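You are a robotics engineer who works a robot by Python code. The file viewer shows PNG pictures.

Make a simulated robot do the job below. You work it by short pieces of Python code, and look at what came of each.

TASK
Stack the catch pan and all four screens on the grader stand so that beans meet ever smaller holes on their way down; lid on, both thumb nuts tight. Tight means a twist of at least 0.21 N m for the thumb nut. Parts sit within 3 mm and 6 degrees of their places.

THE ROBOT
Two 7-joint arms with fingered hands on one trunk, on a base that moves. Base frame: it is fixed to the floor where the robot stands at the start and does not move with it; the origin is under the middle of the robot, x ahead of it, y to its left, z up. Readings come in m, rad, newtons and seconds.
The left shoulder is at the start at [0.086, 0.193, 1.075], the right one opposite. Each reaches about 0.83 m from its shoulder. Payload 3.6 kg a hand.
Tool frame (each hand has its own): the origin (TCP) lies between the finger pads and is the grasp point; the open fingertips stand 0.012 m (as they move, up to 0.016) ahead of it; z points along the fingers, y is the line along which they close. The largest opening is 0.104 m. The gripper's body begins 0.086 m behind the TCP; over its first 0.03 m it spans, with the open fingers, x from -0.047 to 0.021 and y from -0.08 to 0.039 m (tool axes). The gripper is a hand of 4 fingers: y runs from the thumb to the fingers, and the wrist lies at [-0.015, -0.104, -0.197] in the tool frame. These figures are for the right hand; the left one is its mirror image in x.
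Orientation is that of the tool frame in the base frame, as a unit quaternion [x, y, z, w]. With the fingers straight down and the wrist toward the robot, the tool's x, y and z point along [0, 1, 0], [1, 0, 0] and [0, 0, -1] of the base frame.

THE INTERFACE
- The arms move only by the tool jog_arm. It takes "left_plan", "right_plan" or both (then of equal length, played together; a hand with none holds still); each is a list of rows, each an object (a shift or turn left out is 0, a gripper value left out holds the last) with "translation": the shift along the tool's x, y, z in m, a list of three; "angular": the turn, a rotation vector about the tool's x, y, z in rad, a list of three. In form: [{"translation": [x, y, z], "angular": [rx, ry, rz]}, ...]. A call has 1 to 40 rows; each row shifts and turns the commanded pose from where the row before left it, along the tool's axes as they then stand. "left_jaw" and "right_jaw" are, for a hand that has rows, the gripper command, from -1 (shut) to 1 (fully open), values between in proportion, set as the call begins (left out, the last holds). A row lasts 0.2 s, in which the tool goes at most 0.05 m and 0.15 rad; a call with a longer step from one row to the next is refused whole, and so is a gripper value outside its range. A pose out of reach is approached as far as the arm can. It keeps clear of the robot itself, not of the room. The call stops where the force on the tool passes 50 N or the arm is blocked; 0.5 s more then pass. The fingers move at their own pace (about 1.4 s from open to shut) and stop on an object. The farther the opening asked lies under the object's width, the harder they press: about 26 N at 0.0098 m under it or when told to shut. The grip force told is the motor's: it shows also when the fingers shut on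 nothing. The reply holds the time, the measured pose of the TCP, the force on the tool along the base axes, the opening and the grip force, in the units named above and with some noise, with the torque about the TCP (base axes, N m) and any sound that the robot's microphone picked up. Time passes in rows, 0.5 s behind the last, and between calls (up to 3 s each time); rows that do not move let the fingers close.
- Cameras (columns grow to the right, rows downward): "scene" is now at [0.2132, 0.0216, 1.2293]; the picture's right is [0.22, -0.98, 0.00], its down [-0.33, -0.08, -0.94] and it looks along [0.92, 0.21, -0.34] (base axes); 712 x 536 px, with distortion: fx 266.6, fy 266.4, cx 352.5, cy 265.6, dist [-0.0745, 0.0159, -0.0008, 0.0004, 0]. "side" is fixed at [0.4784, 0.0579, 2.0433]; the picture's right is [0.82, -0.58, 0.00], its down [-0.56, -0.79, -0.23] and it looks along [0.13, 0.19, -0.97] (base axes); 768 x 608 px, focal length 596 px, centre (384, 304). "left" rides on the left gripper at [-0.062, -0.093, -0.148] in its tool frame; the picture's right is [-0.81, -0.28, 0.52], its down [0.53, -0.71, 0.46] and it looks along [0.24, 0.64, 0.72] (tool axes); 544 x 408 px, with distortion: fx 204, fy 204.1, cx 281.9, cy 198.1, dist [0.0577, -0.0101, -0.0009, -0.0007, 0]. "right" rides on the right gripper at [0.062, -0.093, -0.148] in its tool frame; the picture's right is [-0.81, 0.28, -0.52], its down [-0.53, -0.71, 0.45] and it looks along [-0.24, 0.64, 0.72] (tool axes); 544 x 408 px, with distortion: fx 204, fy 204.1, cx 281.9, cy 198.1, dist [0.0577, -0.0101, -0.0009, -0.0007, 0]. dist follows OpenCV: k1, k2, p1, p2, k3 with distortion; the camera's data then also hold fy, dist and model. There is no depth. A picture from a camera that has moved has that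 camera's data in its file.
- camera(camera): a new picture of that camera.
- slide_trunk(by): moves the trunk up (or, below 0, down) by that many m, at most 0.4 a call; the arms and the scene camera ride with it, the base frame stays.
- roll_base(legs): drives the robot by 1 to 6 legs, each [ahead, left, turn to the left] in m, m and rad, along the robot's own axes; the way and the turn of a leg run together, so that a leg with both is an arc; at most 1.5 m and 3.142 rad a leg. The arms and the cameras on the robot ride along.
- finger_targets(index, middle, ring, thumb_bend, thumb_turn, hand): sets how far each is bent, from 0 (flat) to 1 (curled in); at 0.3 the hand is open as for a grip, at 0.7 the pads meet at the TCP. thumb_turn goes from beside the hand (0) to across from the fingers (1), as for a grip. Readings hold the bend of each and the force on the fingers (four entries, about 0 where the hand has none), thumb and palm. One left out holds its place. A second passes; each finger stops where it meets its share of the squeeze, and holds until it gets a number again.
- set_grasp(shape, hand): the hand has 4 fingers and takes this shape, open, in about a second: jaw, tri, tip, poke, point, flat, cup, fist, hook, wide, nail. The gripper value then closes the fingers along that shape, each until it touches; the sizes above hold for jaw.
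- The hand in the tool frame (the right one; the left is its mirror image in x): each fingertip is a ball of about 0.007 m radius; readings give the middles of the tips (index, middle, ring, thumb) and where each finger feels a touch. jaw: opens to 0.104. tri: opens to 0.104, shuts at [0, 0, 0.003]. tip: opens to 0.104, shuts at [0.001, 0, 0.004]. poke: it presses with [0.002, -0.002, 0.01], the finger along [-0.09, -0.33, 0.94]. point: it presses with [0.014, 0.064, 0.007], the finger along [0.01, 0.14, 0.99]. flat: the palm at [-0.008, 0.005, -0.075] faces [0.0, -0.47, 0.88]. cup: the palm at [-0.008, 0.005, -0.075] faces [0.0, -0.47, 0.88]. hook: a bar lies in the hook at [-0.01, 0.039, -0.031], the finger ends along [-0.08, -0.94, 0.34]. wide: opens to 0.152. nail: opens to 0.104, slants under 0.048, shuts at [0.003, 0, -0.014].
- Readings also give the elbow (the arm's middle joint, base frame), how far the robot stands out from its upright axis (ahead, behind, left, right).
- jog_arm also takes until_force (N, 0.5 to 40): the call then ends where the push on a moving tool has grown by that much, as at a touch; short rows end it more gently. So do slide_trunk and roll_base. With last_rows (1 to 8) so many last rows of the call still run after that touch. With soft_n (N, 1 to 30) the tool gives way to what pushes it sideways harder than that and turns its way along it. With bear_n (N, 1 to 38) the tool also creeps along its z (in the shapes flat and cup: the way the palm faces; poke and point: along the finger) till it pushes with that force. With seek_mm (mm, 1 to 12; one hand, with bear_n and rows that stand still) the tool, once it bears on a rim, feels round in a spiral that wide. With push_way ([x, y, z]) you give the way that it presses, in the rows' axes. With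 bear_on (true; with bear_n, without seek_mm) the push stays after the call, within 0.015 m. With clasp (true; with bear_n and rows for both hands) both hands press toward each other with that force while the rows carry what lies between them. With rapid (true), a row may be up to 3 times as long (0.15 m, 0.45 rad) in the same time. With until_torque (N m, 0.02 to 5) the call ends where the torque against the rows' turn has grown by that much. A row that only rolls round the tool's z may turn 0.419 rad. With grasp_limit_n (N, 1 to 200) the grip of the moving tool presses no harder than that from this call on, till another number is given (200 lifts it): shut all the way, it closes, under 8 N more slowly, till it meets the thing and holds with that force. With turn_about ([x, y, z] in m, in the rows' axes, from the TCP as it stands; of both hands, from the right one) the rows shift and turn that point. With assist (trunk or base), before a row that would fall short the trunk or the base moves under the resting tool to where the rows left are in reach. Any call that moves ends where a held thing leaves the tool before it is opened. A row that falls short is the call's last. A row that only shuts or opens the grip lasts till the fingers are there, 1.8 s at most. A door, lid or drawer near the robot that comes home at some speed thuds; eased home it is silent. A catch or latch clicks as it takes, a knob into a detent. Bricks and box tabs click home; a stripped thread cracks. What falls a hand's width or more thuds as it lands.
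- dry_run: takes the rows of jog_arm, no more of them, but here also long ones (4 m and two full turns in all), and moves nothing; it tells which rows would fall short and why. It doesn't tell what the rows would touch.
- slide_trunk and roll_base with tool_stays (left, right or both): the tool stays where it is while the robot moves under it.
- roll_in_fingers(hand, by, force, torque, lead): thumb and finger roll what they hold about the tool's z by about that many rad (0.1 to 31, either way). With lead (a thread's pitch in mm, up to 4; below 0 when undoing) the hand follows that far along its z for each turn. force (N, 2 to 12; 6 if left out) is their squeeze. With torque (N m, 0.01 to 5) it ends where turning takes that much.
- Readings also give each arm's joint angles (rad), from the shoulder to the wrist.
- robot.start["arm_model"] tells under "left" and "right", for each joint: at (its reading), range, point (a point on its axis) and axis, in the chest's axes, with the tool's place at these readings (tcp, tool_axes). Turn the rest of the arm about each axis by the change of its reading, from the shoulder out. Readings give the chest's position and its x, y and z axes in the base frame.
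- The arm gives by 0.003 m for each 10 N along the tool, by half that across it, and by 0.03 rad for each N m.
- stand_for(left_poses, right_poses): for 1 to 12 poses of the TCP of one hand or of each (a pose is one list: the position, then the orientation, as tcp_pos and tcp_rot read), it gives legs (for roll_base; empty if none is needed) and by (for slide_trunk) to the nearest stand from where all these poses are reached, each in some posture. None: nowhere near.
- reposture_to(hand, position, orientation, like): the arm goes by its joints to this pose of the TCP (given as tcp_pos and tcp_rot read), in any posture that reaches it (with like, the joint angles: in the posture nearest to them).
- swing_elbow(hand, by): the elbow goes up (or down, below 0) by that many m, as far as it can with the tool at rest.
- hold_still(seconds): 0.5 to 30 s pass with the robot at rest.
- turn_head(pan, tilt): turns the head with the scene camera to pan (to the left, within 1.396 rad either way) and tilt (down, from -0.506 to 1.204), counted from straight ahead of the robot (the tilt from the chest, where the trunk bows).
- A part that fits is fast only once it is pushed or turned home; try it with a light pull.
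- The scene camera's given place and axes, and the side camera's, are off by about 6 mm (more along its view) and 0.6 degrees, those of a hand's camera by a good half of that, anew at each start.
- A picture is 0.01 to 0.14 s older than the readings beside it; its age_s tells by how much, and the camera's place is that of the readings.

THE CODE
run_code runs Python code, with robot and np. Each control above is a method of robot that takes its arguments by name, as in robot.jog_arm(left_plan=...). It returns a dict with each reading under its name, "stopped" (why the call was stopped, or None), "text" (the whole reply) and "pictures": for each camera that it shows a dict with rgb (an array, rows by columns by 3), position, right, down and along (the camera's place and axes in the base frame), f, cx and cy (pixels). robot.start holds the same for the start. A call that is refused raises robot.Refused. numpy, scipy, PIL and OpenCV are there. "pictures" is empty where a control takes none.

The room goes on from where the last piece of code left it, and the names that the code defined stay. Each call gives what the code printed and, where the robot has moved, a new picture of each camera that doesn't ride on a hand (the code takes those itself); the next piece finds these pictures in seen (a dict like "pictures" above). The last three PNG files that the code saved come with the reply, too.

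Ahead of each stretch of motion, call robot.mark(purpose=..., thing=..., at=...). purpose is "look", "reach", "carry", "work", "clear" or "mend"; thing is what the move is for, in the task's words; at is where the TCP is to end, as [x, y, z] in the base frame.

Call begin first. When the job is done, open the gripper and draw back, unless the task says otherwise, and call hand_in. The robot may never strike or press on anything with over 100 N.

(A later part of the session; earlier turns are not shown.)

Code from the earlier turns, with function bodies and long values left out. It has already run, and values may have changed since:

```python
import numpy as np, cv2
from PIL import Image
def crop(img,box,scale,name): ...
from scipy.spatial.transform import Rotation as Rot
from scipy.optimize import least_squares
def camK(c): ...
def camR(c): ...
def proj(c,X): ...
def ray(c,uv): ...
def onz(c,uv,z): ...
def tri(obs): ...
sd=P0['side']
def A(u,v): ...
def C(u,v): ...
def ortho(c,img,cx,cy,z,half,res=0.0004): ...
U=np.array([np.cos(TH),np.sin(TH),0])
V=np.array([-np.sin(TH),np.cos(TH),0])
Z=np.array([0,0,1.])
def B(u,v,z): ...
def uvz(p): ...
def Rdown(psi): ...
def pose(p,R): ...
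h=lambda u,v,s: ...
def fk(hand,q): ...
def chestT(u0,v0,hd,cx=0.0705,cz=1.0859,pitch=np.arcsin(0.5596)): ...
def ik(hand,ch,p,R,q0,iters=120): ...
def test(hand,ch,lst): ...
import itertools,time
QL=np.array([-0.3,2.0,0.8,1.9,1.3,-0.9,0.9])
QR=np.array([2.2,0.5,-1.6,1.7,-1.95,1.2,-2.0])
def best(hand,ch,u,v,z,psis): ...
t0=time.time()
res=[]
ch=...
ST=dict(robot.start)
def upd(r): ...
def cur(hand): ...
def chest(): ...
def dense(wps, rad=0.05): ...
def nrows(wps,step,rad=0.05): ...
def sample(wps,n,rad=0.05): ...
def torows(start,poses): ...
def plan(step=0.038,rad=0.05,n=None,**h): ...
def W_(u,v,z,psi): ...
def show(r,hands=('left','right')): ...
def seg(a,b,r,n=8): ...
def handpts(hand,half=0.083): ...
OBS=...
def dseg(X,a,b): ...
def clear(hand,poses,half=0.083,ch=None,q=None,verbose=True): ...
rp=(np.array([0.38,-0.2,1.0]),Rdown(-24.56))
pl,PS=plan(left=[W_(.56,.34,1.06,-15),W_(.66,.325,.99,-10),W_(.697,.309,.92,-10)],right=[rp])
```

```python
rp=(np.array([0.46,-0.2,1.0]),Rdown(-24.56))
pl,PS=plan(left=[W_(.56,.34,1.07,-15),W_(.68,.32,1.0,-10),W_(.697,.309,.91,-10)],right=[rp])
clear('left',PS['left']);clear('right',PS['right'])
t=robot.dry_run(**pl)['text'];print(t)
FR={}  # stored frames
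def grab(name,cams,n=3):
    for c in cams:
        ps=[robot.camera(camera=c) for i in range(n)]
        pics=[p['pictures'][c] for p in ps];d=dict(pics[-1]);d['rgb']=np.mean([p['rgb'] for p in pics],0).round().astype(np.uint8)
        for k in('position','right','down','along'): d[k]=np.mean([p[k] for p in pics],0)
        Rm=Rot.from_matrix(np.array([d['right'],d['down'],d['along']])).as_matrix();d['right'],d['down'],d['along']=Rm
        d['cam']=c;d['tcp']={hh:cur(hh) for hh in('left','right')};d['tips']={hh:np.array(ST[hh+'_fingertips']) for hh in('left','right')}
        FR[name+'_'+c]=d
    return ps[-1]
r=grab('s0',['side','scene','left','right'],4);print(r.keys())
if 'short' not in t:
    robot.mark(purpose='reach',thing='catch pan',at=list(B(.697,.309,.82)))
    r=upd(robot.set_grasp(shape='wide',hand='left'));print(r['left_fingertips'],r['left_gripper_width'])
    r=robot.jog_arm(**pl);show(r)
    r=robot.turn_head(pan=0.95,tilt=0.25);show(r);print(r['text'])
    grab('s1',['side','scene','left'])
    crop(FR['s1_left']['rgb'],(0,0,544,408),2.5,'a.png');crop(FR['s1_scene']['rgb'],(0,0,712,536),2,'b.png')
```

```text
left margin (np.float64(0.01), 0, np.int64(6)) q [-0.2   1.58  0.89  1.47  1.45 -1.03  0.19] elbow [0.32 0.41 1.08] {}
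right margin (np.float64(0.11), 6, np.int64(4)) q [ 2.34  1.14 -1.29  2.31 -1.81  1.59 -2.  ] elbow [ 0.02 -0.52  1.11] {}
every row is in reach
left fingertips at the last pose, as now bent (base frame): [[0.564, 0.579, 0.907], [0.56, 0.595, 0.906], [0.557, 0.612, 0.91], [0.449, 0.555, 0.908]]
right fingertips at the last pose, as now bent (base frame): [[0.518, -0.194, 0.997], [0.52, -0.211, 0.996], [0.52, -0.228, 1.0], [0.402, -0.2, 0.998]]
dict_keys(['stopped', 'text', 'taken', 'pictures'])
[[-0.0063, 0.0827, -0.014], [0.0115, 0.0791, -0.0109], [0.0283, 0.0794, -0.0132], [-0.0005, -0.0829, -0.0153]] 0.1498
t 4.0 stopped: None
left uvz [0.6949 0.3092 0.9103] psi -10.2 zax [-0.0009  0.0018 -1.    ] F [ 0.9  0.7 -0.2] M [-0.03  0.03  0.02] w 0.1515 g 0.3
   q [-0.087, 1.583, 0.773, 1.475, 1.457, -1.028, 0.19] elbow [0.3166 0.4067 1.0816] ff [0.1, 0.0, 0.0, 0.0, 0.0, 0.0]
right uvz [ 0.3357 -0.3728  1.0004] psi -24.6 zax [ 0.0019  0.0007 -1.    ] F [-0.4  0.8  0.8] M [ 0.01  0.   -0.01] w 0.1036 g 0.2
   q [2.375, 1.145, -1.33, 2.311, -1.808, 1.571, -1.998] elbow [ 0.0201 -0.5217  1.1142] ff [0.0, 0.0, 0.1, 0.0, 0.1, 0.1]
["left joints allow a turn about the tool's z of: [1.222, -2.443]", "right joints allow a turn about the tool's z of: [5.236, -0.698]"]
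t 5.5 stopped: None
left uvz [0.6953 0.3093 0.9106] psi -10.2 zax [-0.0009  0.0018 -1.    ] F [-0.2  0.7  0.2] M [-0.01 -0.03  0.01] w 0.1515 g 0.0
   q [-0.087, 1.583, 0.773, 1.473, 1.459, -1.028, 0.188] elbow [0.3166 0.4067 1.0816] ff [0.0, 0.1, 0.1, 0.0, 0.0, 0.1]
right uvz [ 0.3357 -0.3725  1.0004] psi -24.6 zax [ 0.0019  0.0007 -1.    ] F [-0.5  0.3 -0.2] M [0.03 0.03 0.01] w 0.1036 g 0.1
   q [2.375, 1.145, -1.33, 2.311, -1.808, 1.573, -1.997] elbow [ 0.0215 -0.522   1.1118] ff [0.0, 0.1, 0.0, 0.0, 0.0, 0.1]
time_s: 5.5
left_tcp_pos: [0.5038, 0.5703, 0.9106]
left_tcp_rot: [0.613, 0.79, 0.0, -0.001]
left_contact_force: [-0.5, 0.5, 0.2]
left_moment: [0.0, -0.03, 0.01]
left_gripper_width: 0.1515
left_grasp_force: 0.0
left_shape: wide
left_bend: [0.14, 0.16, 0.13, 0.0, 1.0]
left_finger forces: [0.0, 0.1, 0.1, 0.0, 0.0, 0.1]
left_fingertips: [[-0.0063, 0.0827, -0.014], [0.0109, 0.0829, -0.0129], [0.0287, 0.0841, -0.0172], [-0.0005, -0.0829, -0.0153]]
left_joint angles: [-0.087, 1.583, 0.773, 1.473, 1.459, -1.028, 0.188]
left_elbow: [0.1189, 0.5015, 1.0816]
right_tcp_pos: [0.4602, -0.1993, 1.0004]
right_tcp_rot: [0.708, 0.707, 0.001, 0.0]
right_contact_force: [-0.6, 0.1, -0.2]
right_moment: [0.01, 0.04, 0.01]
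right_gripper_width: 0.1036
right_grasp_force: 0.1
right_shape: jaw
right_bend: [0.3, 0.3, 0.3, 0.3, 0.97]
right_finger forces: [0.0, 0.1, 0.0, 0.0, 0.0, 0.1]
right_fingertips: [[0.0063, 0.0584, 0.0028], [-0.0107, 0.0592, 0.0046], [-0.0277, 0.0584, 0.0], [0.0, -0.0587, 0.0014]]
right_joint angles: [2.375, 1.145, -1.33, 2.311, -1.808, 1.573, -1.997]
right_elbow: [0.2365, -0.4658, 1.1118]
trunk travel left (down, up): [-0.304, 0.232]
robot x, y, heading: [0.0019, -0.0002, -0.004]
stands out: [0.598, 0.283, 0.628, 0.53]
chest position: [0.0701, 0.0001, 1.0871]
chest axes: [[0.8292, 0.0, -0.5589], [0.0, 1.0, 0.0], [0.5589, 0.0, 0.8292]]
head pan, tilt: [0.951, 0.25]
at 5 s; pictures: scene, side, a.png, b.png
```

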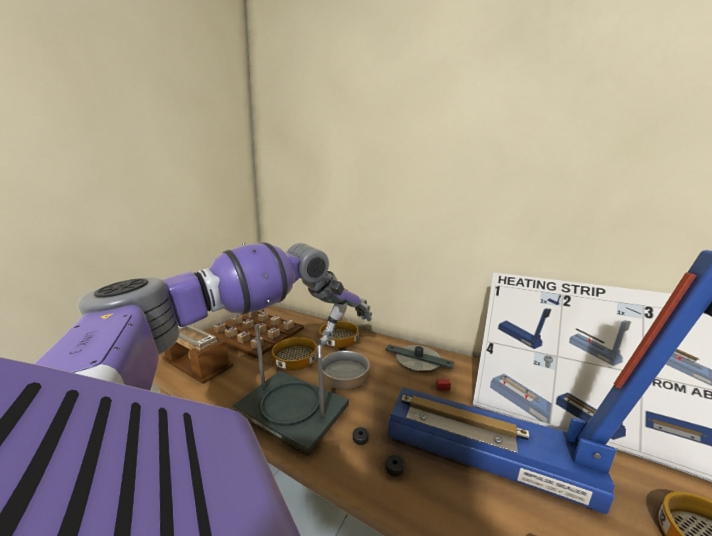

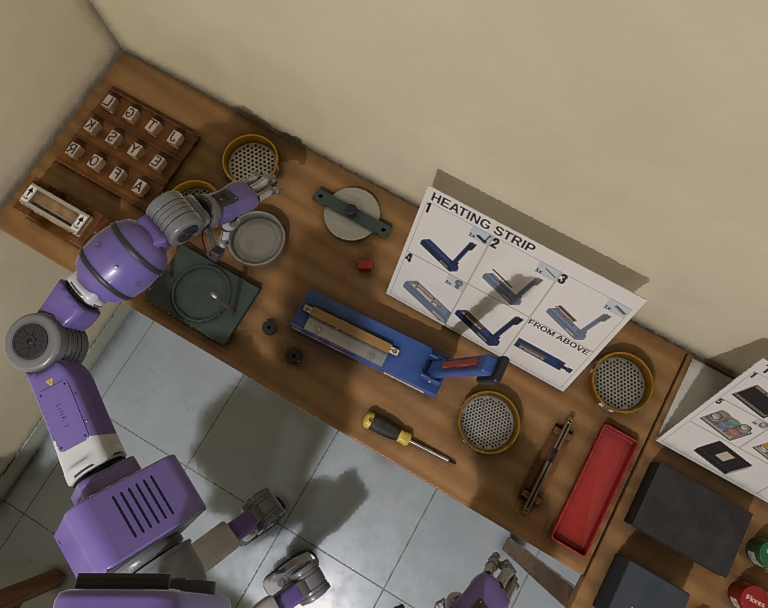

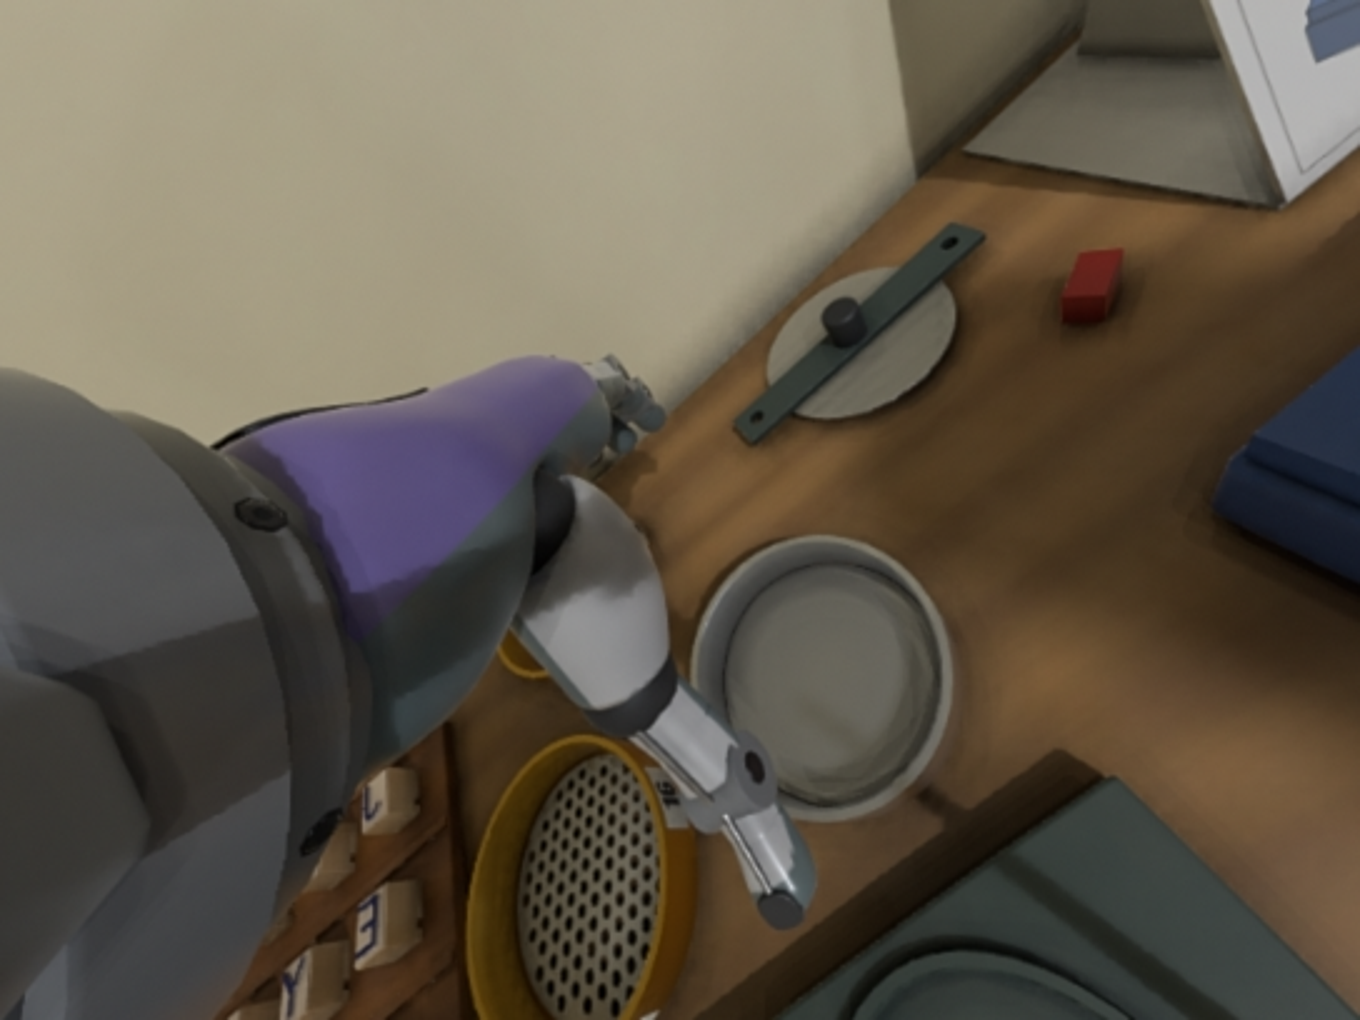

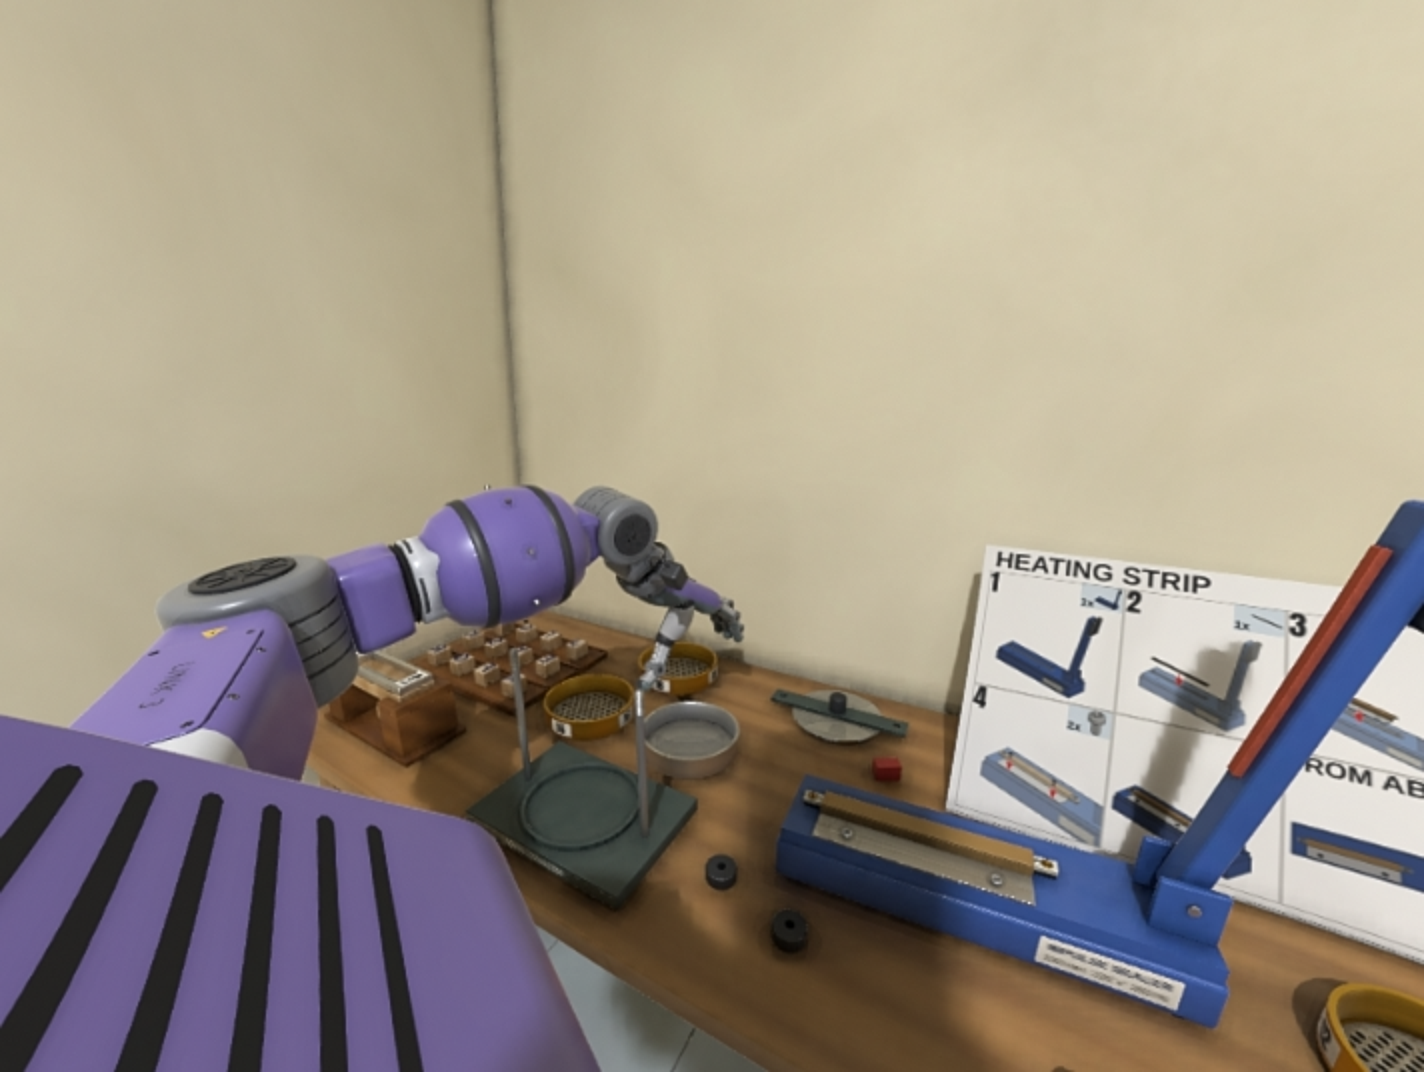

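```python
from PIL import ImageDraw
PAR={}; PRI={}
for c in('side','scene','left','right'):
    PAR['cam_'+c]=np.zeros(6);PRI['cam_'+c]=(np.zeros(6),np.array([.004,.004,.008,.007,.007,.007]) if c in('side','scene') else np.array([.0022,.0022,.004,.004,.004,.004]))
def cc(fn,P=None):
    P=P or PAR;c=FR[fn];d=P['cam_'+c['cam']]+P.get('fr_'+fn,0);R=camR(c)
    o=dict(c);o['position']=np.array(c['position'])+R.T@d[:3];R2=Rot.from_rotvec(d[3:]).as_matrix()@R
    o['right'],o['down'],o['along']=R2;return o
def pj(fn,X,P=None):
    X=np.atleast_2d(np.array(X,float));return proj(cc(fn,P),X@np.array([U,V,Z]))
PTS={'lidL':(.853,.249,.812),'lidR':(.853,.087,.812),'nut1':(.546,.19,.81),'nut2':(.519,.11,.812),'plFR':(.608,.254,.812),'plNR':(.468,.254,.812),'plFL':(.608,.45,.812),'rodRt':(.536,.27,.972),'rodLt':(.536,.431,.97),
 'posBL':(.738,.0104,.8014),'posTL':(.885,.0106,1.066),'posBR':(.7405,-.411,.802),'posTR':(.889,-.408,1.064)}
for n,uv,z in[('scr1',h(637,656,2),.858),('scr2',h(743,709,2),.858),('brass1',h(614,617,2),.862),('brass2',h(789,701,2),.862)]: PTS[n]=tuple(uvz(onz(sd,uv,z)[0]))
for k in PTS: PAR['p_'+k]=np.array(PTS[k],float)
TILE={}
def tiles(frames,pts,name,half=12,sc=7):
    T=2*half*sc;out=Image.new('RGB',(T*len(pts),T*len(frames)));dr=ImageDraw.Draw(out);TILE.clear();TILE['T']=T;TILE['sc']=sc
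    for i,fn in enumerate(frames):
        img=FR[fn]['rgb']
        for j,pn in enumerate(pts):
            X=PAR['p_'+pn];c=cc(fn)
            if (B(*X)-c['position'])@c['along']<0.03: continue
            uv=pj(fn,X)[0]
            if not(0<=uv[0]<img.shape[1] and 0<=uv[1]<img.shape[0]): continue
            x0,y0=int(round(uv[0]))-half,int(round(uv[1]))-half
            t=Image.fromarray(img).crop((x0,y0,x0+2*half,y0+2*half)).resize((T,T),Image.BICUBIC)
            a=np.array(t).astype(float);a=255*(a/max(60,np.percentile(a,99.5))).clip(0,1)**0.7
            out.paste(Image.fromarray(a.astype(np.uint8)),(j*T,i*T));dr.text((j*T+2,i*T+2),fn+' '+pn,fill=(0,255,255));dr.rectangle((j*T,i*T,j*T+T,i*T+T),outline=(255,255,255))
            TILE[(i,j)]=(fn,pn,x0,y0)
    out.save(name);return dict(TILE)
fr=['s0_side','s1_side','s0_scene','s1_scene','s0_left','s1_left','s0_right']
T1=tiles(fr,['lidL','lidR','nut1','nut2','scr1','scr2','brass1','brass2'],'a.png')
T2=tiles(fr,['plFR','plNR','plFL','rodRt','rodLt','posBL','posTL','posBR','posTR'],'b.png')
```

```text
at 5 s; pictures: a.png, b.png
```

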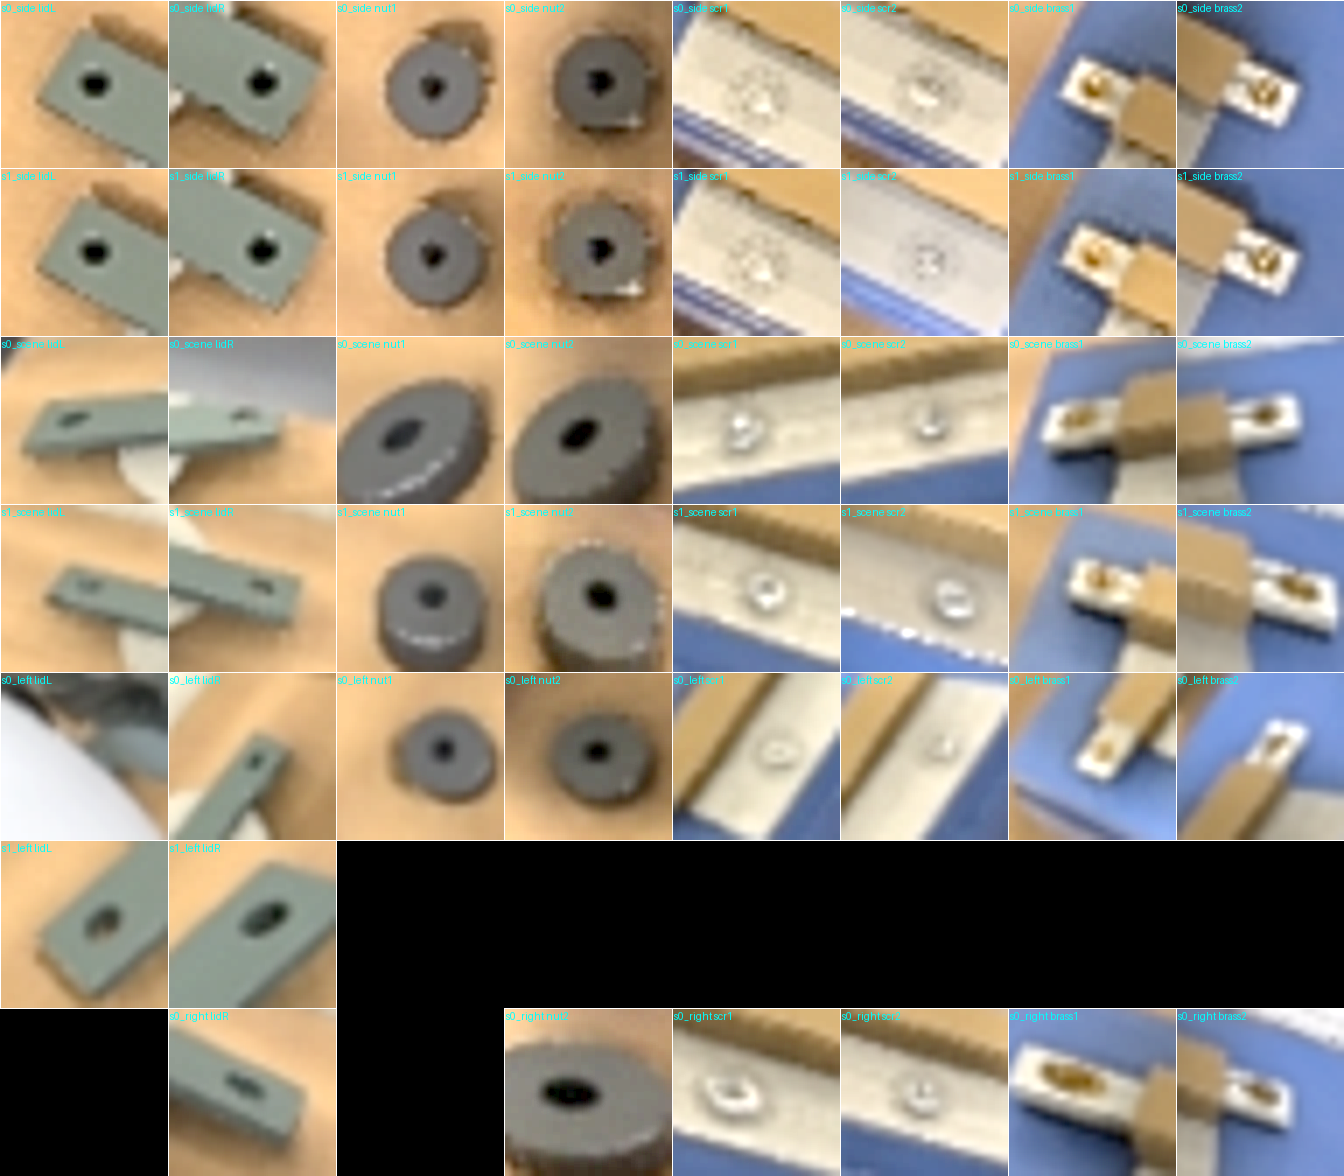

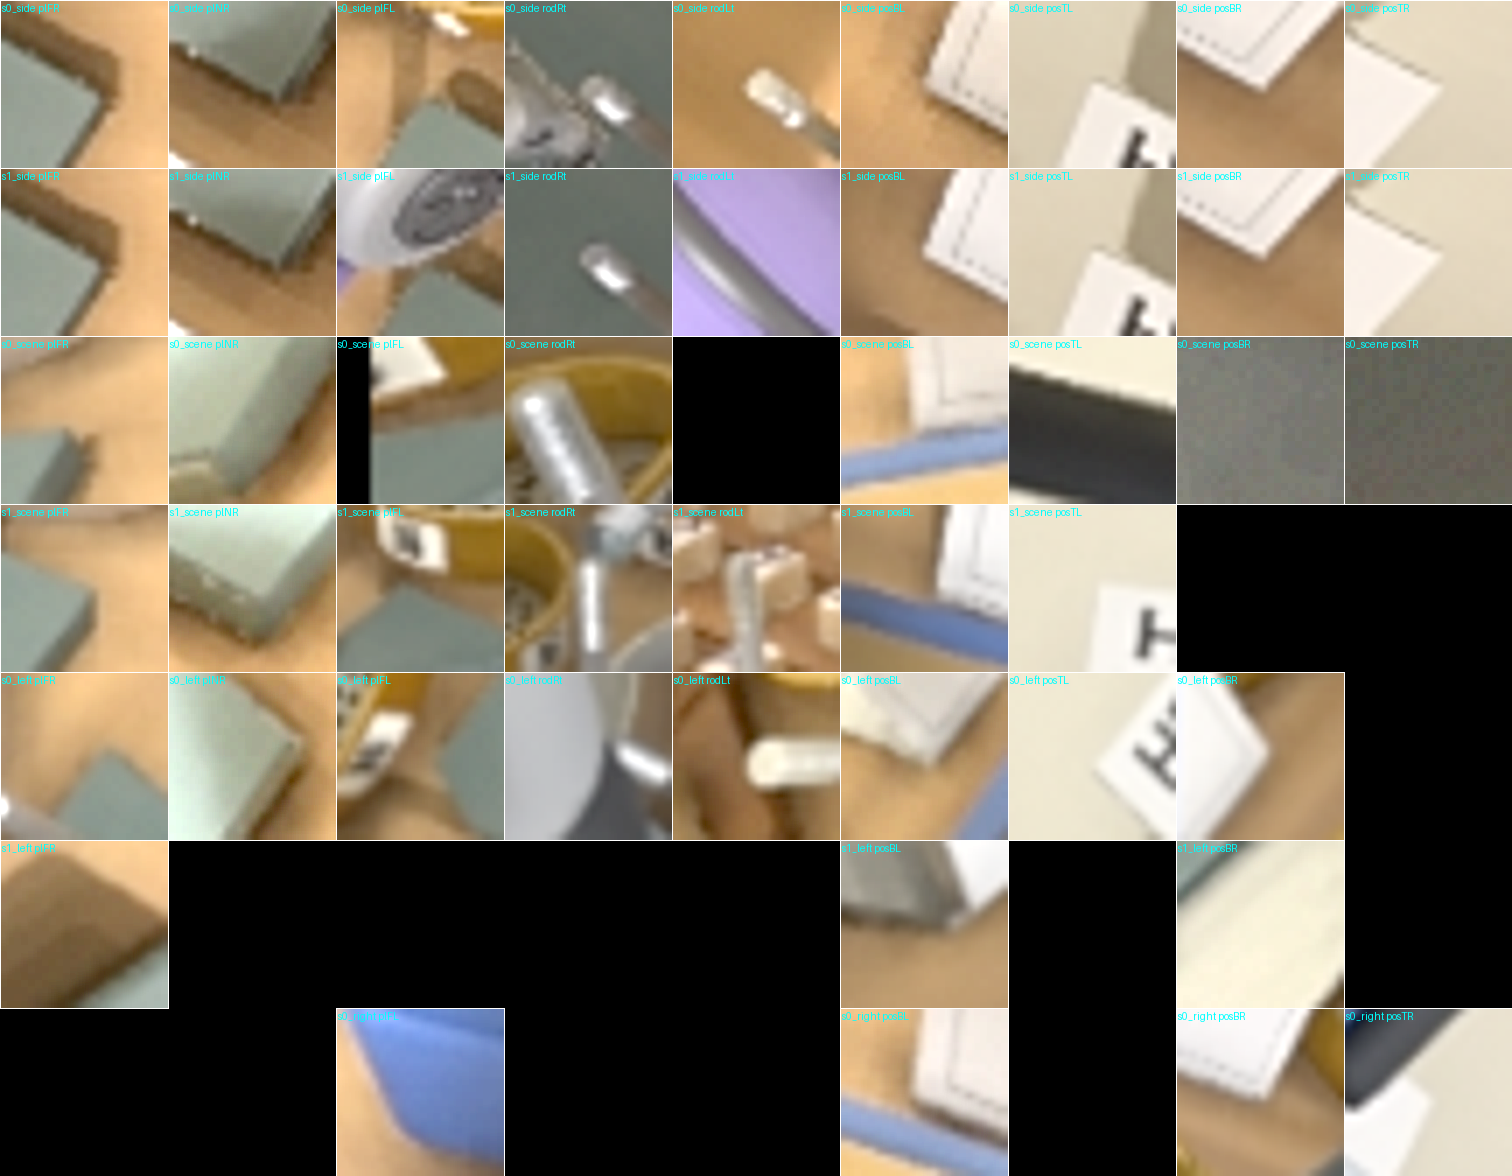

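```python
from scipy.ndimage import map_coordinates,gaussian_filter1d
OB=[]  # point obs
def picks(TL,lst,sig=0.35):
    T,s=TL['T'],TL['sc']
    for x,y in lst:
        fn,pn,x0,y0=TL[(int(y//T),int(x//T))]
        OB[:]=[o for o in OB if not(o[0]==fn and o[1]==pn)]
        OB.append((fn,pn,np.array([x0+(x%T)/s-0.5,y0+(y%T)/s-0.5]),sig))
picks(T1,[(95,84),(262,82),(433,88),(600,81),(1096,89),(1263,93),(73,418),(246,415),(403,435),(578,435),(1078,417),(1265,414),(90,585),(261,586),(432,596),(601,596),(1101,579),(1297,587),(255,761),(443,750),(596,751),(1103,752),(1276,743),(103,921),(265,918),(244,1086),(571,1092),(1073,1079),(1261,1092)],0.25)
picks(T1,[(759,93),(927,91),(743,428),(930,424),(766,591),(953,600),(777,752),(942,747),(733,1093),(920,1095)],0.5)
picks(T2,[(104,98),(431,100),(925,86),(1095,79),(1264,91),(1443,88),(65,429),(95,592),(412,587),(1100,585),(108,748),(437,762),(932,765),(1095,766),(1270,750),(1268,1096),(1433,1100),(593,88),(761,82),(592,565),(743,557),(764,765),(533,395),(278,96),(263,608),(295,745)],0.6)
OB.append(('s1_left','plFR',np.array(h(1114,777,2.5)),0.7))
CE={} # circle edge obs: (frame,circle)->(uv,scale)
def circ(P,cn):
    c=P['c_'+cn];return c
def cpts(cn,ang,dr=0,P=None):
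    u,v,z,r=CIRC[cn](P or PAR);ang=np.asarray(ang)
    return np.stack([u+(r+dr)*np.cos(ang),v+(r+dr)*np.sin(ang),z+0*ang+0*dr],-1)
CIRC={}
def ba(free=None,verbose=True,frames=None):
    obs=[o for o in OB if frames is None or o[0] in frames];ce={k:v for k,v in CE.items() if frames is None or k[0] in frames}
    keys=free or list(PAR);idx={};n=0
    for k in keys: idx[k]=slice(n,n+len(PAR[k]));n+=len(PAR[k])
    x0=np.concatenate([PAR[k] for k in keys]);fns=sorted(set([o[0] for o in obs]+[k[0] for k in ce]))
    nrm={}
    def und(fn,uv):
        K,d=camK(FR[fn]);m=cv2.undistortPointsIter(np.array(uv,float).reshape(-1,1,2),K,d,None,None,(3,60,1e-10)).reshape(-1,2);return m
    byf={fn:[o for o in obs if o[0]==fn] for fn in fns}
    on={fn:und(fn,[o[2] for o in byf[fn]]) for fn in fns if byf[fn]}
    cn_={k:np.c_[und(k[0],v[0]),np.ones(len(v[0]))] for k,v in ce.items()}
    M=np.array([U,V,Z])
    def res(x,parts=False):
        P=dict(PAR);P.update({k:x[idx[k]] for k in keys});out={};cams={}
        for fn in fns:
            c=cc(fn,P);pos=M@c['position'];R=camR(c)@M.T;cams[fn]=(pos,R)
            if byf[fn]:
                Y=(np.array([P['p_'+o[1]] for o in byf[fn]])-pos)@R.T
                e=(Y[:,:2]/Y[:,2:]-on[fn])*c['f']/np.array([o[3] for o in byf[fn]])[:,None];out[('pt',fn)]=e.ravel()
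        for (fn,cn),(uv,scl) in ce.items():
            pos,R=cams[fn];d=cn_[(fn,cn)]@R;u,v,z,r=CIRC[cn](P);X=pos+d*((z-pos[2])/d[:,2])[:,None]
            out[('c',fn,cn)]=(np.hypot(X[:,0]-u,X[:,1]-v)-r)*scl
        for k in keys:
            if k in PRI: out[('pri',k)]=(P[k]-PRI[k][0])/PRI[k][1]
            else: out[('pri',k)]=(P[k]-PAR[k])/0.05
        return out if parts else np.concatenate(list(out.values()))
    s=least_squares(res,x0,loss='soft_l1',f_scale=1.5,x_scale=0.001)
    try: cov=np.sqrt(np.diag(np.linalg.inv(s.jac.T@s.jac)))
    except: cov=np.zeros(n)
    parts=res(s.x,True)
    for k in keys: PAR[k]=s.x[idx[k]].copy()
    if verbose:
        for k in keys:
            if verbose is True or any(k.startswith(w) for w in verbose): print(k,PAR[k],'+-',(cov[idx[k]]*1000).round(1))
        print({' '.join(k[1:]):round(float(np.sqrt(np.mean(v**2))),1) for k,v in parts.items() if k[0]!='pri'})
    return parts
def frame_par(fn):
    if FR[fn]['cam']!='side': PAR['fr_'+fn]=np.zeros(6);PRI['fr_'+fn]=(np.zeros(6),np.array([.0004]*3+[.001]*3))
for fn in FR: frame_par(fn)
_=ba(verbose=['cam','p_'])
```

```text
cam_side [ 0.0006  0.0014 -0.0008  0.0026  0.0037  0.0016] +- [3.2 3.4 3.5 2.8 2.8 2.4]
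cam_scene [-0.0037  0.0053  0.0066 -0.0022 -0.0036  0.001 ] +- [1.3 2.3 1.5 2.4 2.4 2.1]
cam_left [-0.0025  0.0016 -0.0021 -0.0008 -0.0031 -0.0049] +- [1.8 1.7 2.1 2.5 2.6 2.6]
cam_right [ 0.0019  0.0007  0.0001 -0.0007 -0.0012  0.0011] +- [1.8 1.5 2.  2.6 2.8 2.5]
p_lidL [0.8467 0.2474 0.8161] +- [2.8 1.8 3. ]
p_lidR [0.8483 0.0876 0.8158] +- [2.5 1.7 2.8]
p_nut1 [0.5401 0.1861 0.8149] +- [1.8 1.4 2.8]
p_nut2 [0.5162 0.1094 0.8152] +- [1.7 1.3 2.8]
p_plFR [0.5994 0.2474 0.8204] +- [1.7 1.5 2.7]
p_plNR [0.4616 0.2466 0.8173] +- [1.9 1.8 3.4]
p_plFL [0.5982 0.4439 0.8205] +- [2.5 2.5 3.8]
p_rodRt [0.5299 0.2657 0.9814] +- [1.9 1.8 2.7]
p_rodLt [0.5295 0.4267 0.9804] +- [2.2 2.2 3.1]
p_posBL [0.7307 0.0123 0.8043] +- [2.7 1.9 4.3]
p_posTL [0.8802 0.0128 1.0669] +- [2.9 1.9 2.8]
p_posBR [ 0.7328 -0.4089  0.8079] +- [2.8 2.9 3.9]
p_posTR [ 0.8828 -0.4078  1.0671] +- [3.1 2.8 3.3]
p_scr1 [0.5854 0.0852 0.864 ] +- [2.  1.4 2.8]
p_scr2 [ 0.5927 -0.0347  0.8637] +- [2.1 1.5 2.9]
p_brass1 [0.6086 0.125  0.8697] +- [1.9 1.4 2.6]
p_brass2 [ 0.6217 -0.0706  0.87  ] +- [2.  1.5 2.7]
{'s0_left': 0.4, 's0_right': 0.3, 's0_scene': 0.4, 's0_side': 0.3, 's1_left': 0.3, 's1_scene': 0.4}
at 5 s; pictures: none, as the robot has not moved
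```

```python
PAR['ring']=np.array([0.838,0.0595]) # rim top z, mid radius for screens on the bench
for k,c in{'12':(.598,-.301),'14':(.802,-.497),'16':(.681,.461),'18':(.838,.417)}.items():
    PAR['c_'+k]=np.array(c);CIRC[k]=(lambda k:lambda P:(P['c_'+k][0],P['c_'+k][1],P['ring'][0],P['ring'][1]))(k)
PAR['c_pan']=np.array([.690,.306,.833,.0595]);CIRC['pan']=lambda P:tuple(P['c_pan'])
PAR['c_seat']=np.array([.530,.346,.824,.064]);CIRC['seat']=lambda P:tuple(P['c_seat'])
def ridge(fn,cn,win=0.006,N=72,wmin=0.002,wmax=0.006,amin=None,keep=None,thr=6):
    img=FR[fn]['rgb'].astype(float);g=img@np.array([.45,.45,.1]);H,Wd=g.shape
    uvs=[];sc=[]
    for a in np.arange(N)*2*np.pi/N:
        if keep is not None and not keep(np.degrees(a)): continue
        p0=pj(fn,cpts(cn,[a]))[0];t=pj(fn,cpts(cn,[a+0.01]))[0]-p0;t/=np.linalg.norm(t);nv=np.array([t[1],-t[0]])
        dr=(pj(fn,cpts(cn,[a],0.001))[0]-p0)@nv/0.001
        if dr<0: nv=-nv;dr=-dr
        if not(4<p0[0]<Wd-5 and 4<p0[1]<H-5): continue
        if (B(*cpts(cn,[a])[0])-FR[fn]['position'])@FR[fn]['along']<0.03: continue
        hw=max(win*dr,2.5);s=np.arange(-hw-1,hw+1,0.1)
        prof=np.mean([map_coordinates(g,[p0[1]+s*nv[1]+k*t[1],p0[0]+s*nv[0]+k*t[0]],order=3,prefilter=False) for k in(-1,0,1)],0)
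        d=np.gradient(prof,0.1);w0=max(wmin*dr,1.2);w1=max(wmax*dr,2.8)
        i,j=np.meshgrid(np.arange(len(s)),np.arange(len(s)),indexing='ij');ok=(s[j]-s[i]>=w0)&(s[j]-s[i]<=w1)
        scv=np.where(ok&(d[i]>0)&(d[j]<0),np.sqrt(np.abs(d[i]*d[j])),0);k=np.unravel_index(scv.argmax(),scv.shape)
        if scv[k]<thr: continue
        uvs.append(p0+nv*(s[k[0]]+s[k[1]])/2);sc.append(dr/0.5)
    if len(uvs)>5: CE[(fn,cn)]=(np.array(uvs),np.array(sc))
    return len(uvs)
def overlay(fn,cns,box=None,scale=4,pts=(),pad=15,extra=()):
    img=FR[fn]['rgb'];ang=np.linspace(0,2*np.pi,73)
    if box is None:
        uv=np.vstack([pj(fn,cpts(c,ang)) for c in cns]+[pj(fn,PAR['p_'+p]) for p in pts]);box=(max(0,int(uv[:,0].min()-pad)),max(0,int(uv[:,1].min()-pad)),min(img.shape[1],int(uv[:,0].max()+pad)),min(img.shape[0],int(uv[:,1].max()+pad)))
    if scale>50: scale=scale/max(box[2]-box[0],box[3]-box[1])
    a=(255*(img/255.)**0.75).astype(np.uint8)
    im=Image.fromarray(a).crop(box);im=im.resize((int(im.width*scale),int(im.height*scale)),Image.BICUBIC);dr=ImageDraw.Draw(im)
    f=lambda uv:(np.atleast_2d(uv)+0.5-box[:2])*scale
    for c in cns:
        for x,y in f(pj(fn,cpts(c,ang))): dr.ellipse((x-1,y-1,x+1,y+1),fill=(0,255,255))
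        if (fn,c) in CE:
            for x,y in f(CE[(fn,c)][0]): dr.ellipse((x-1,y-1,x+1,y+1),fill=(255,0,0))
    for p in pts:
        x,y=f(pj(fn,PAR['p_'+p]))[0];dr.ellipse((x-2,y-2,x+2,y+2),fill=(0,255,0))
    for X in extra:
        for x,y in f(pj(fn,X)): dr.ellipse((x-1,y-1,x+1,y+1),fill=(255,0,255))
    dr.text((3,3),fn+' '+str(box),fill=(255,255,0));return im
def mont(ims,name,cols=3):
    w=max(i.width for i in ims);hh=max(i.height for i in ims);rows=-(-len(ims)//cols);o=Image.new('RGB',(w*min(cols,len(ims)),hh*rows))
    for k,i in enumerate(ims): o.paste(i,((k%cols)*w,(k//cols)*hh))
    o.save(name)
vis=[('s0_side','pan'),('s0_side','12'),('s0_side','14'),('s0_side','16'),('s0_side','18'),('s0_scene','pan'),('s0_scene','18'),('s1_scene','pan'),('s1_scene','16'),('s1_left','pan'),('s1_left','16'),('s0_left','12'),('s0_left','16'),('s1_side','seat'),('s1_scene','seat'),('s0_scene','seat'),('s1_left','seat'),('s0_left','seat')]
for it in range(2):
    for fn,cn in vis: ridge(fn,cn,thr=2.5 if cn=='seat' else 4)
    _=ba(verbose=['cam','c_','ring','p_rod','p_pl'] if it else False)
mont([overlay(fn,[cn],scale=420) for fn,cn in vis[:9]],'a.png');mont([overlay(fn,[cn],scale=420) for fn,cn in vis[9:]],'b.png')
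```

```text
cam_side [-0.0004  0.0034  0.0013  0.0016  0.0051  0.0005] +- [2.2 2.7 2.8 2.  1.7 1.9]
cam_scene [-0.0048  0.0052  0.0054 -0.004  -0.0034 -0.0013] +- [1.1 2.2 1.3 1.7 2.  1.4]
cam_left [-0.0032  0.0025 -0.0048 -0.002  -0.0021 -0.0065] +- [1.5 1.5 2.  1.7 1.7 1.7]
cam_right [ 0.0016  0.0009 -0.002  -0.0009 -0.0002 -0.0001] +- [1.8 1.5 2.  2.4 2.7 2.4]
p_plFR [0.5976 0.2484 0.8235] +- [1.4 1.4 2.6]
p_plNR [0.4602 0.2476 0.8202] +- [1.6 1.6 3.2]
p_plFL [0.5963 0.4437 0.8245] +- [2.  2.2 3.5]
p_rodRt [0.5283 0.266  0.9839] +- [1.6 1.6 2.6]
p_rodLt [0.5278 0.4268 0.9834] +- [1.7 2.  3. ]
ring [0.837  0.0594] +- [2.5 0.1]
c_12 [ 0.5958 -0.2992] +- [1.7 1.6]
c_14 [ 0.8004 -0.4943] +- [2.2 2. ]
c_16 [0.6793 0.4683] +- [1.6 1.5]
c_18 [0.8338 0.422 ] +- [1.8 1.7]
c_pan [0.6869 0.311  0.8366 0.0594] +- [1.5 1.4 2.5 0.1]
c_seat [0.528  0.3467 0.8303 0.0595] +- [1.3 1.3 2.5 0.1]
{'s0_left': 0.5, 's0_right': 0.3, 's0_scene': 0.4, 's0_side': 0.4, 's1_left': 0.3, 's1_scene': 0.5, 's0_side pan': 0.3, 's0_side 12': 0.5, 's0_side 14': 1.4, 's0_side 16': 1.1, 's0_side 18': 0.3, 's0_scene pan': 0.3, 's0_scene 18': 1.2, 's1_scene pan': 0.8, 's1_scene 16': 2.2, 's1_left pan': 1.7, 's1_left 16': 1.8, 's0_left 12': 0.8, 's0_left 16': 1.0, 's1_side seat': 0.3, 's1_scene seat': 1.9, 's0_scene seat': 0.7, 's1_left seat': 1.5, 's0_left seat': 1.2}
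at 5 s; pictures: a.png, b.png
```

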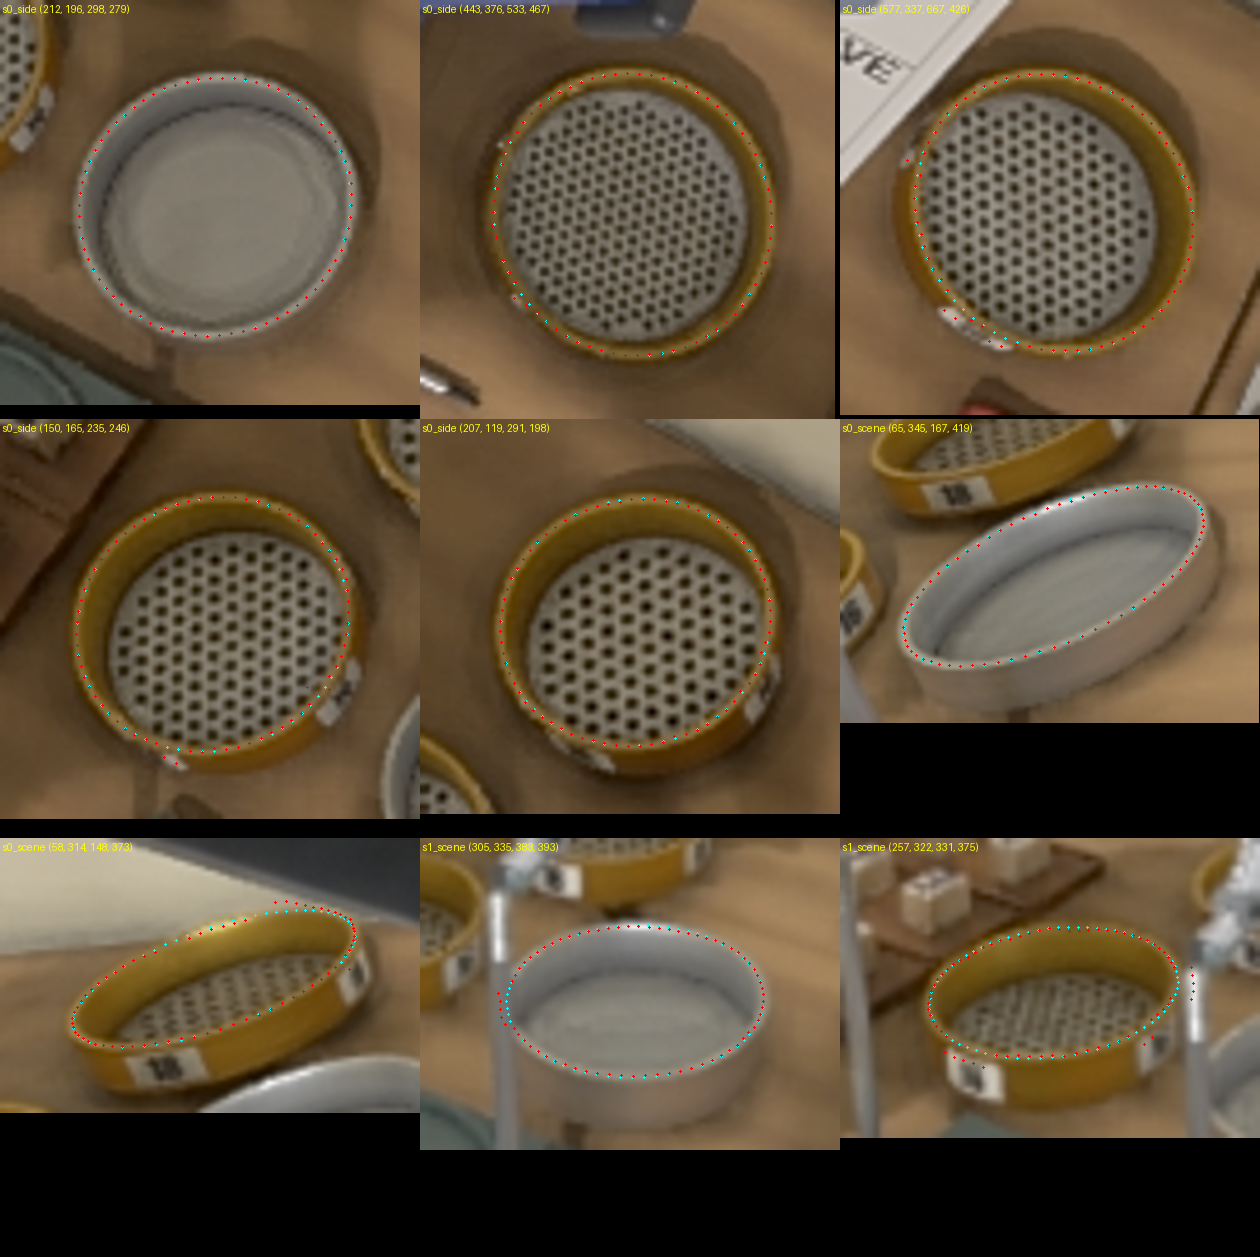

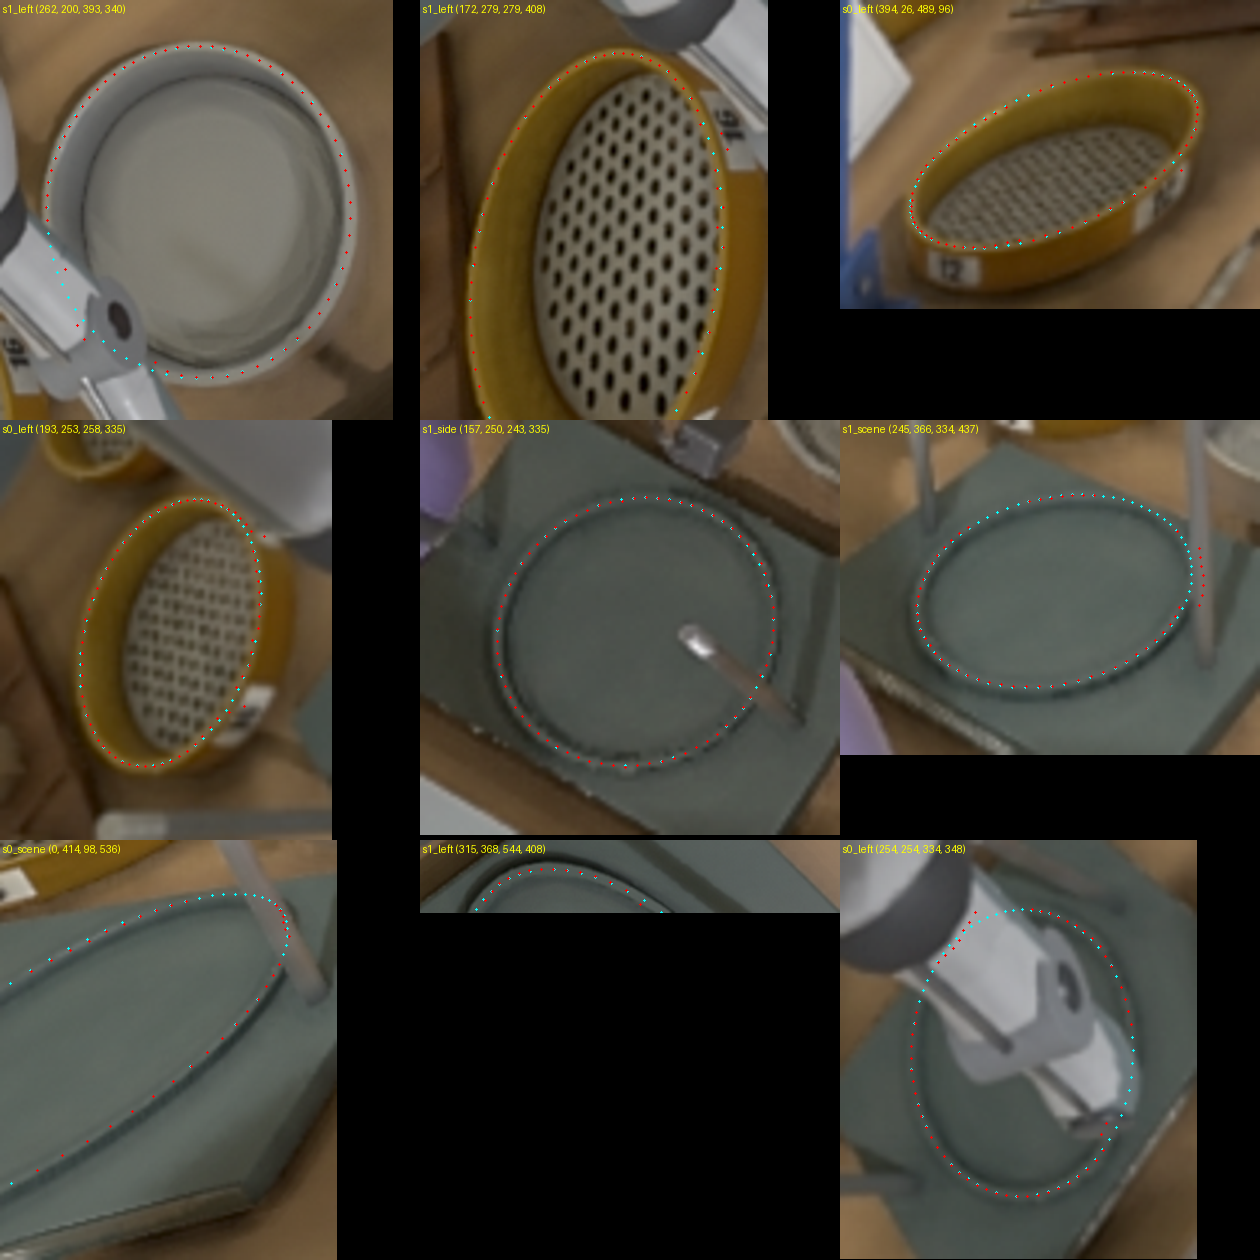

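```python
def prune(thr=1.6):
    parts=ba(verbose=False)
    for k in list(CE):
        e=parts[('c',)+k];m=np.abs(e)<thr
        if m.sum()>5: CE[k]=(CE[k][0][m],CE[k][1][m])
        else: del CE[k]
prune();_=ba(verbose=['cam','c_','ring','p_rod','p_pl','p_nut','p_lid'])
def tipsW(fn,hand):
    p,R=FR[fn]['tcp'][hand];return uvz(p+FR[fn]['tips'][hand]@R.T)
def ball(X,r=0.007,fn=None):
    c=cc(fn);v=uvz(c['position'])-X;v/=np.linalg.norm(v);a=np.cross(v,[0,0,1.]);a/=np.linalg.norm(a);b=np.cross(v,a);t=np.linspace(0,2*np.pi,24)[:,None]
    return X+r*(np.cos(t)*a+np.sin(t)*b)
FR['s1_left']['tips']['left']=np.array(ST['left_fingertips'])
ims=[]
for fn,hand in[('s1_left','left'),('s0_left','left'),('s0_right','right'),('s1_side','left'),('s1_scene','left'),('s0_side','left'),('s0_side','right'),('s0_scene','right')]:
    X=tipsW(fn,hand);uv=pj(fn,X);box=(int(uv[:,0].min()-20),int(uv[:,1].min()-20),int(uv[:,0].max()+20),int(uv[:,1].max()+20))
    if fn=='s0_scene': box=(350,450,440,536)
    ims.append(overlay(fn,[],box=box,scale=520,extra=[ball(x,0.007,fn) for x in X]))
mont(ims,'a.png',3)
a=np.linspace(0,2*np.pi,91)
def ringx(cn,dz,r): u,v,z,_=CIRC[cn](PAR);return np.stack([u+r*np.cos(a),v+r*np.sin(a),z+dz+0*a],-1)
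mont([overlay('s1_left',[],box=(170,270,300,408),scale=640,extra=[ringx('16',0,.062),ringx('16',-.025,.062)]),overlay('s1_left',[],box=(170,270,300,408),scale=640),
      overlay('s0_scene',[],box=(60,320,170,425),scale=640,extra=[ringx('pan',-.025,.062),ringx('18',-.025,.062)]),overlay('s0_scene',[],box=(60,320,170,425),scale=640)],'b.png',2)
```

```text
cam_side [-0.0003  0.0034 -0.0002  0.0011  0.0044  0.001 ] +- [2.2 2.7 2.8 2.  1.6 1.9]
cam_scene [-0.0041  0.006   0.0052 -0.0054 -0.0031 -0.0007] +- [1.1 2.3 1.3 1.6 1.9 1.4]
cam_left [-0.0039  0.002  -0.0041 -0.0015 -0.003  -0.0061] +- [1.6 1.5 2.  1.7 1.7 1.7]
cam_right [ 0.0019  0.001  -0.0014 -0.0016 -0.0004  0.0001] +- [1.8 1.5 2.  2.4 2.7 2.4]
p_lidL [0.8452 0.2482 0.819 ] +- [1.8 1.6 2.6]
p_lidR [0.8469 0.0886 0.8182] +- [1.7 1.6 2.5]
p_nut1 [0.5394 0.1871 0.8168] +- [1.4 1.3 2.5]
p_nut2 [0.5154 0.1104 0.8169] +- [1.3 1.2 2.5]
p_plFR [0.5985 0.2485 0.8225] +- [1.4 1.3 2.6]
p_plNR [0.461  0.2476 0.8188] +- [1.6 1.6 3.2]
p_plFL [0.5972 0.4442 0.8234] +- [2.  2.2 3.4]
p_rodRt [0.5289 0.2662 0.9831] +- [1.6 1.6 2.6]
p_rodLt [0.5286 0.4271 0.9827] +- [1.7 1.9 2.9]
ring [0.8363 0.0595] +- [2.5 0.1]
c_12 [ 0.597  -0.3002] +- [1.7 1.5]
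c_14 [ 0.8024 -0.4958] +- [2.2 2. ]
c_16 [0.6803 0.4687] +- [1.5 1.5]
c_18 [0.8351 0.4225] +- [1.7 1.7]
c_pan [0.6881 0.3112 0.8356 0.0595] +- [1.4 1.4 2.4 0.1]
c_seat [0.5288 0.3471 0.8289 0.0595] +- [1.3 1.3 2.4 0.1]
{'s0_left': 0.5, 's0_right': 0.3, 's0_scene': 0.4, 's0_side': 0.4, 's1_left': 0.3, 's1_scene': 0.5, 's0_side pan': 0.3, 's0_side 12': 0.4, 's0_side 14': 0.4, 's0_side 16': 0.4, 's0_side 18': 0.3, 's0_scene pan': 0.3, 's0_scene 18': 0.6, 's1_scene pan': 0.4, 's1_scene 16': 0.6, 's1_left pan': 0.4, 's1_left 16': 0.3, 's0_left 12': 0.5, 's0_left 16': 0.5, 's1_side seat': 0.3, 's1_scene seat': 0.4, 's0_scene seat': 0.5, 's1_left seat': 0.5, 's0_left seat': 0.4}
at 5 s; pictures: a.png, b.png
```

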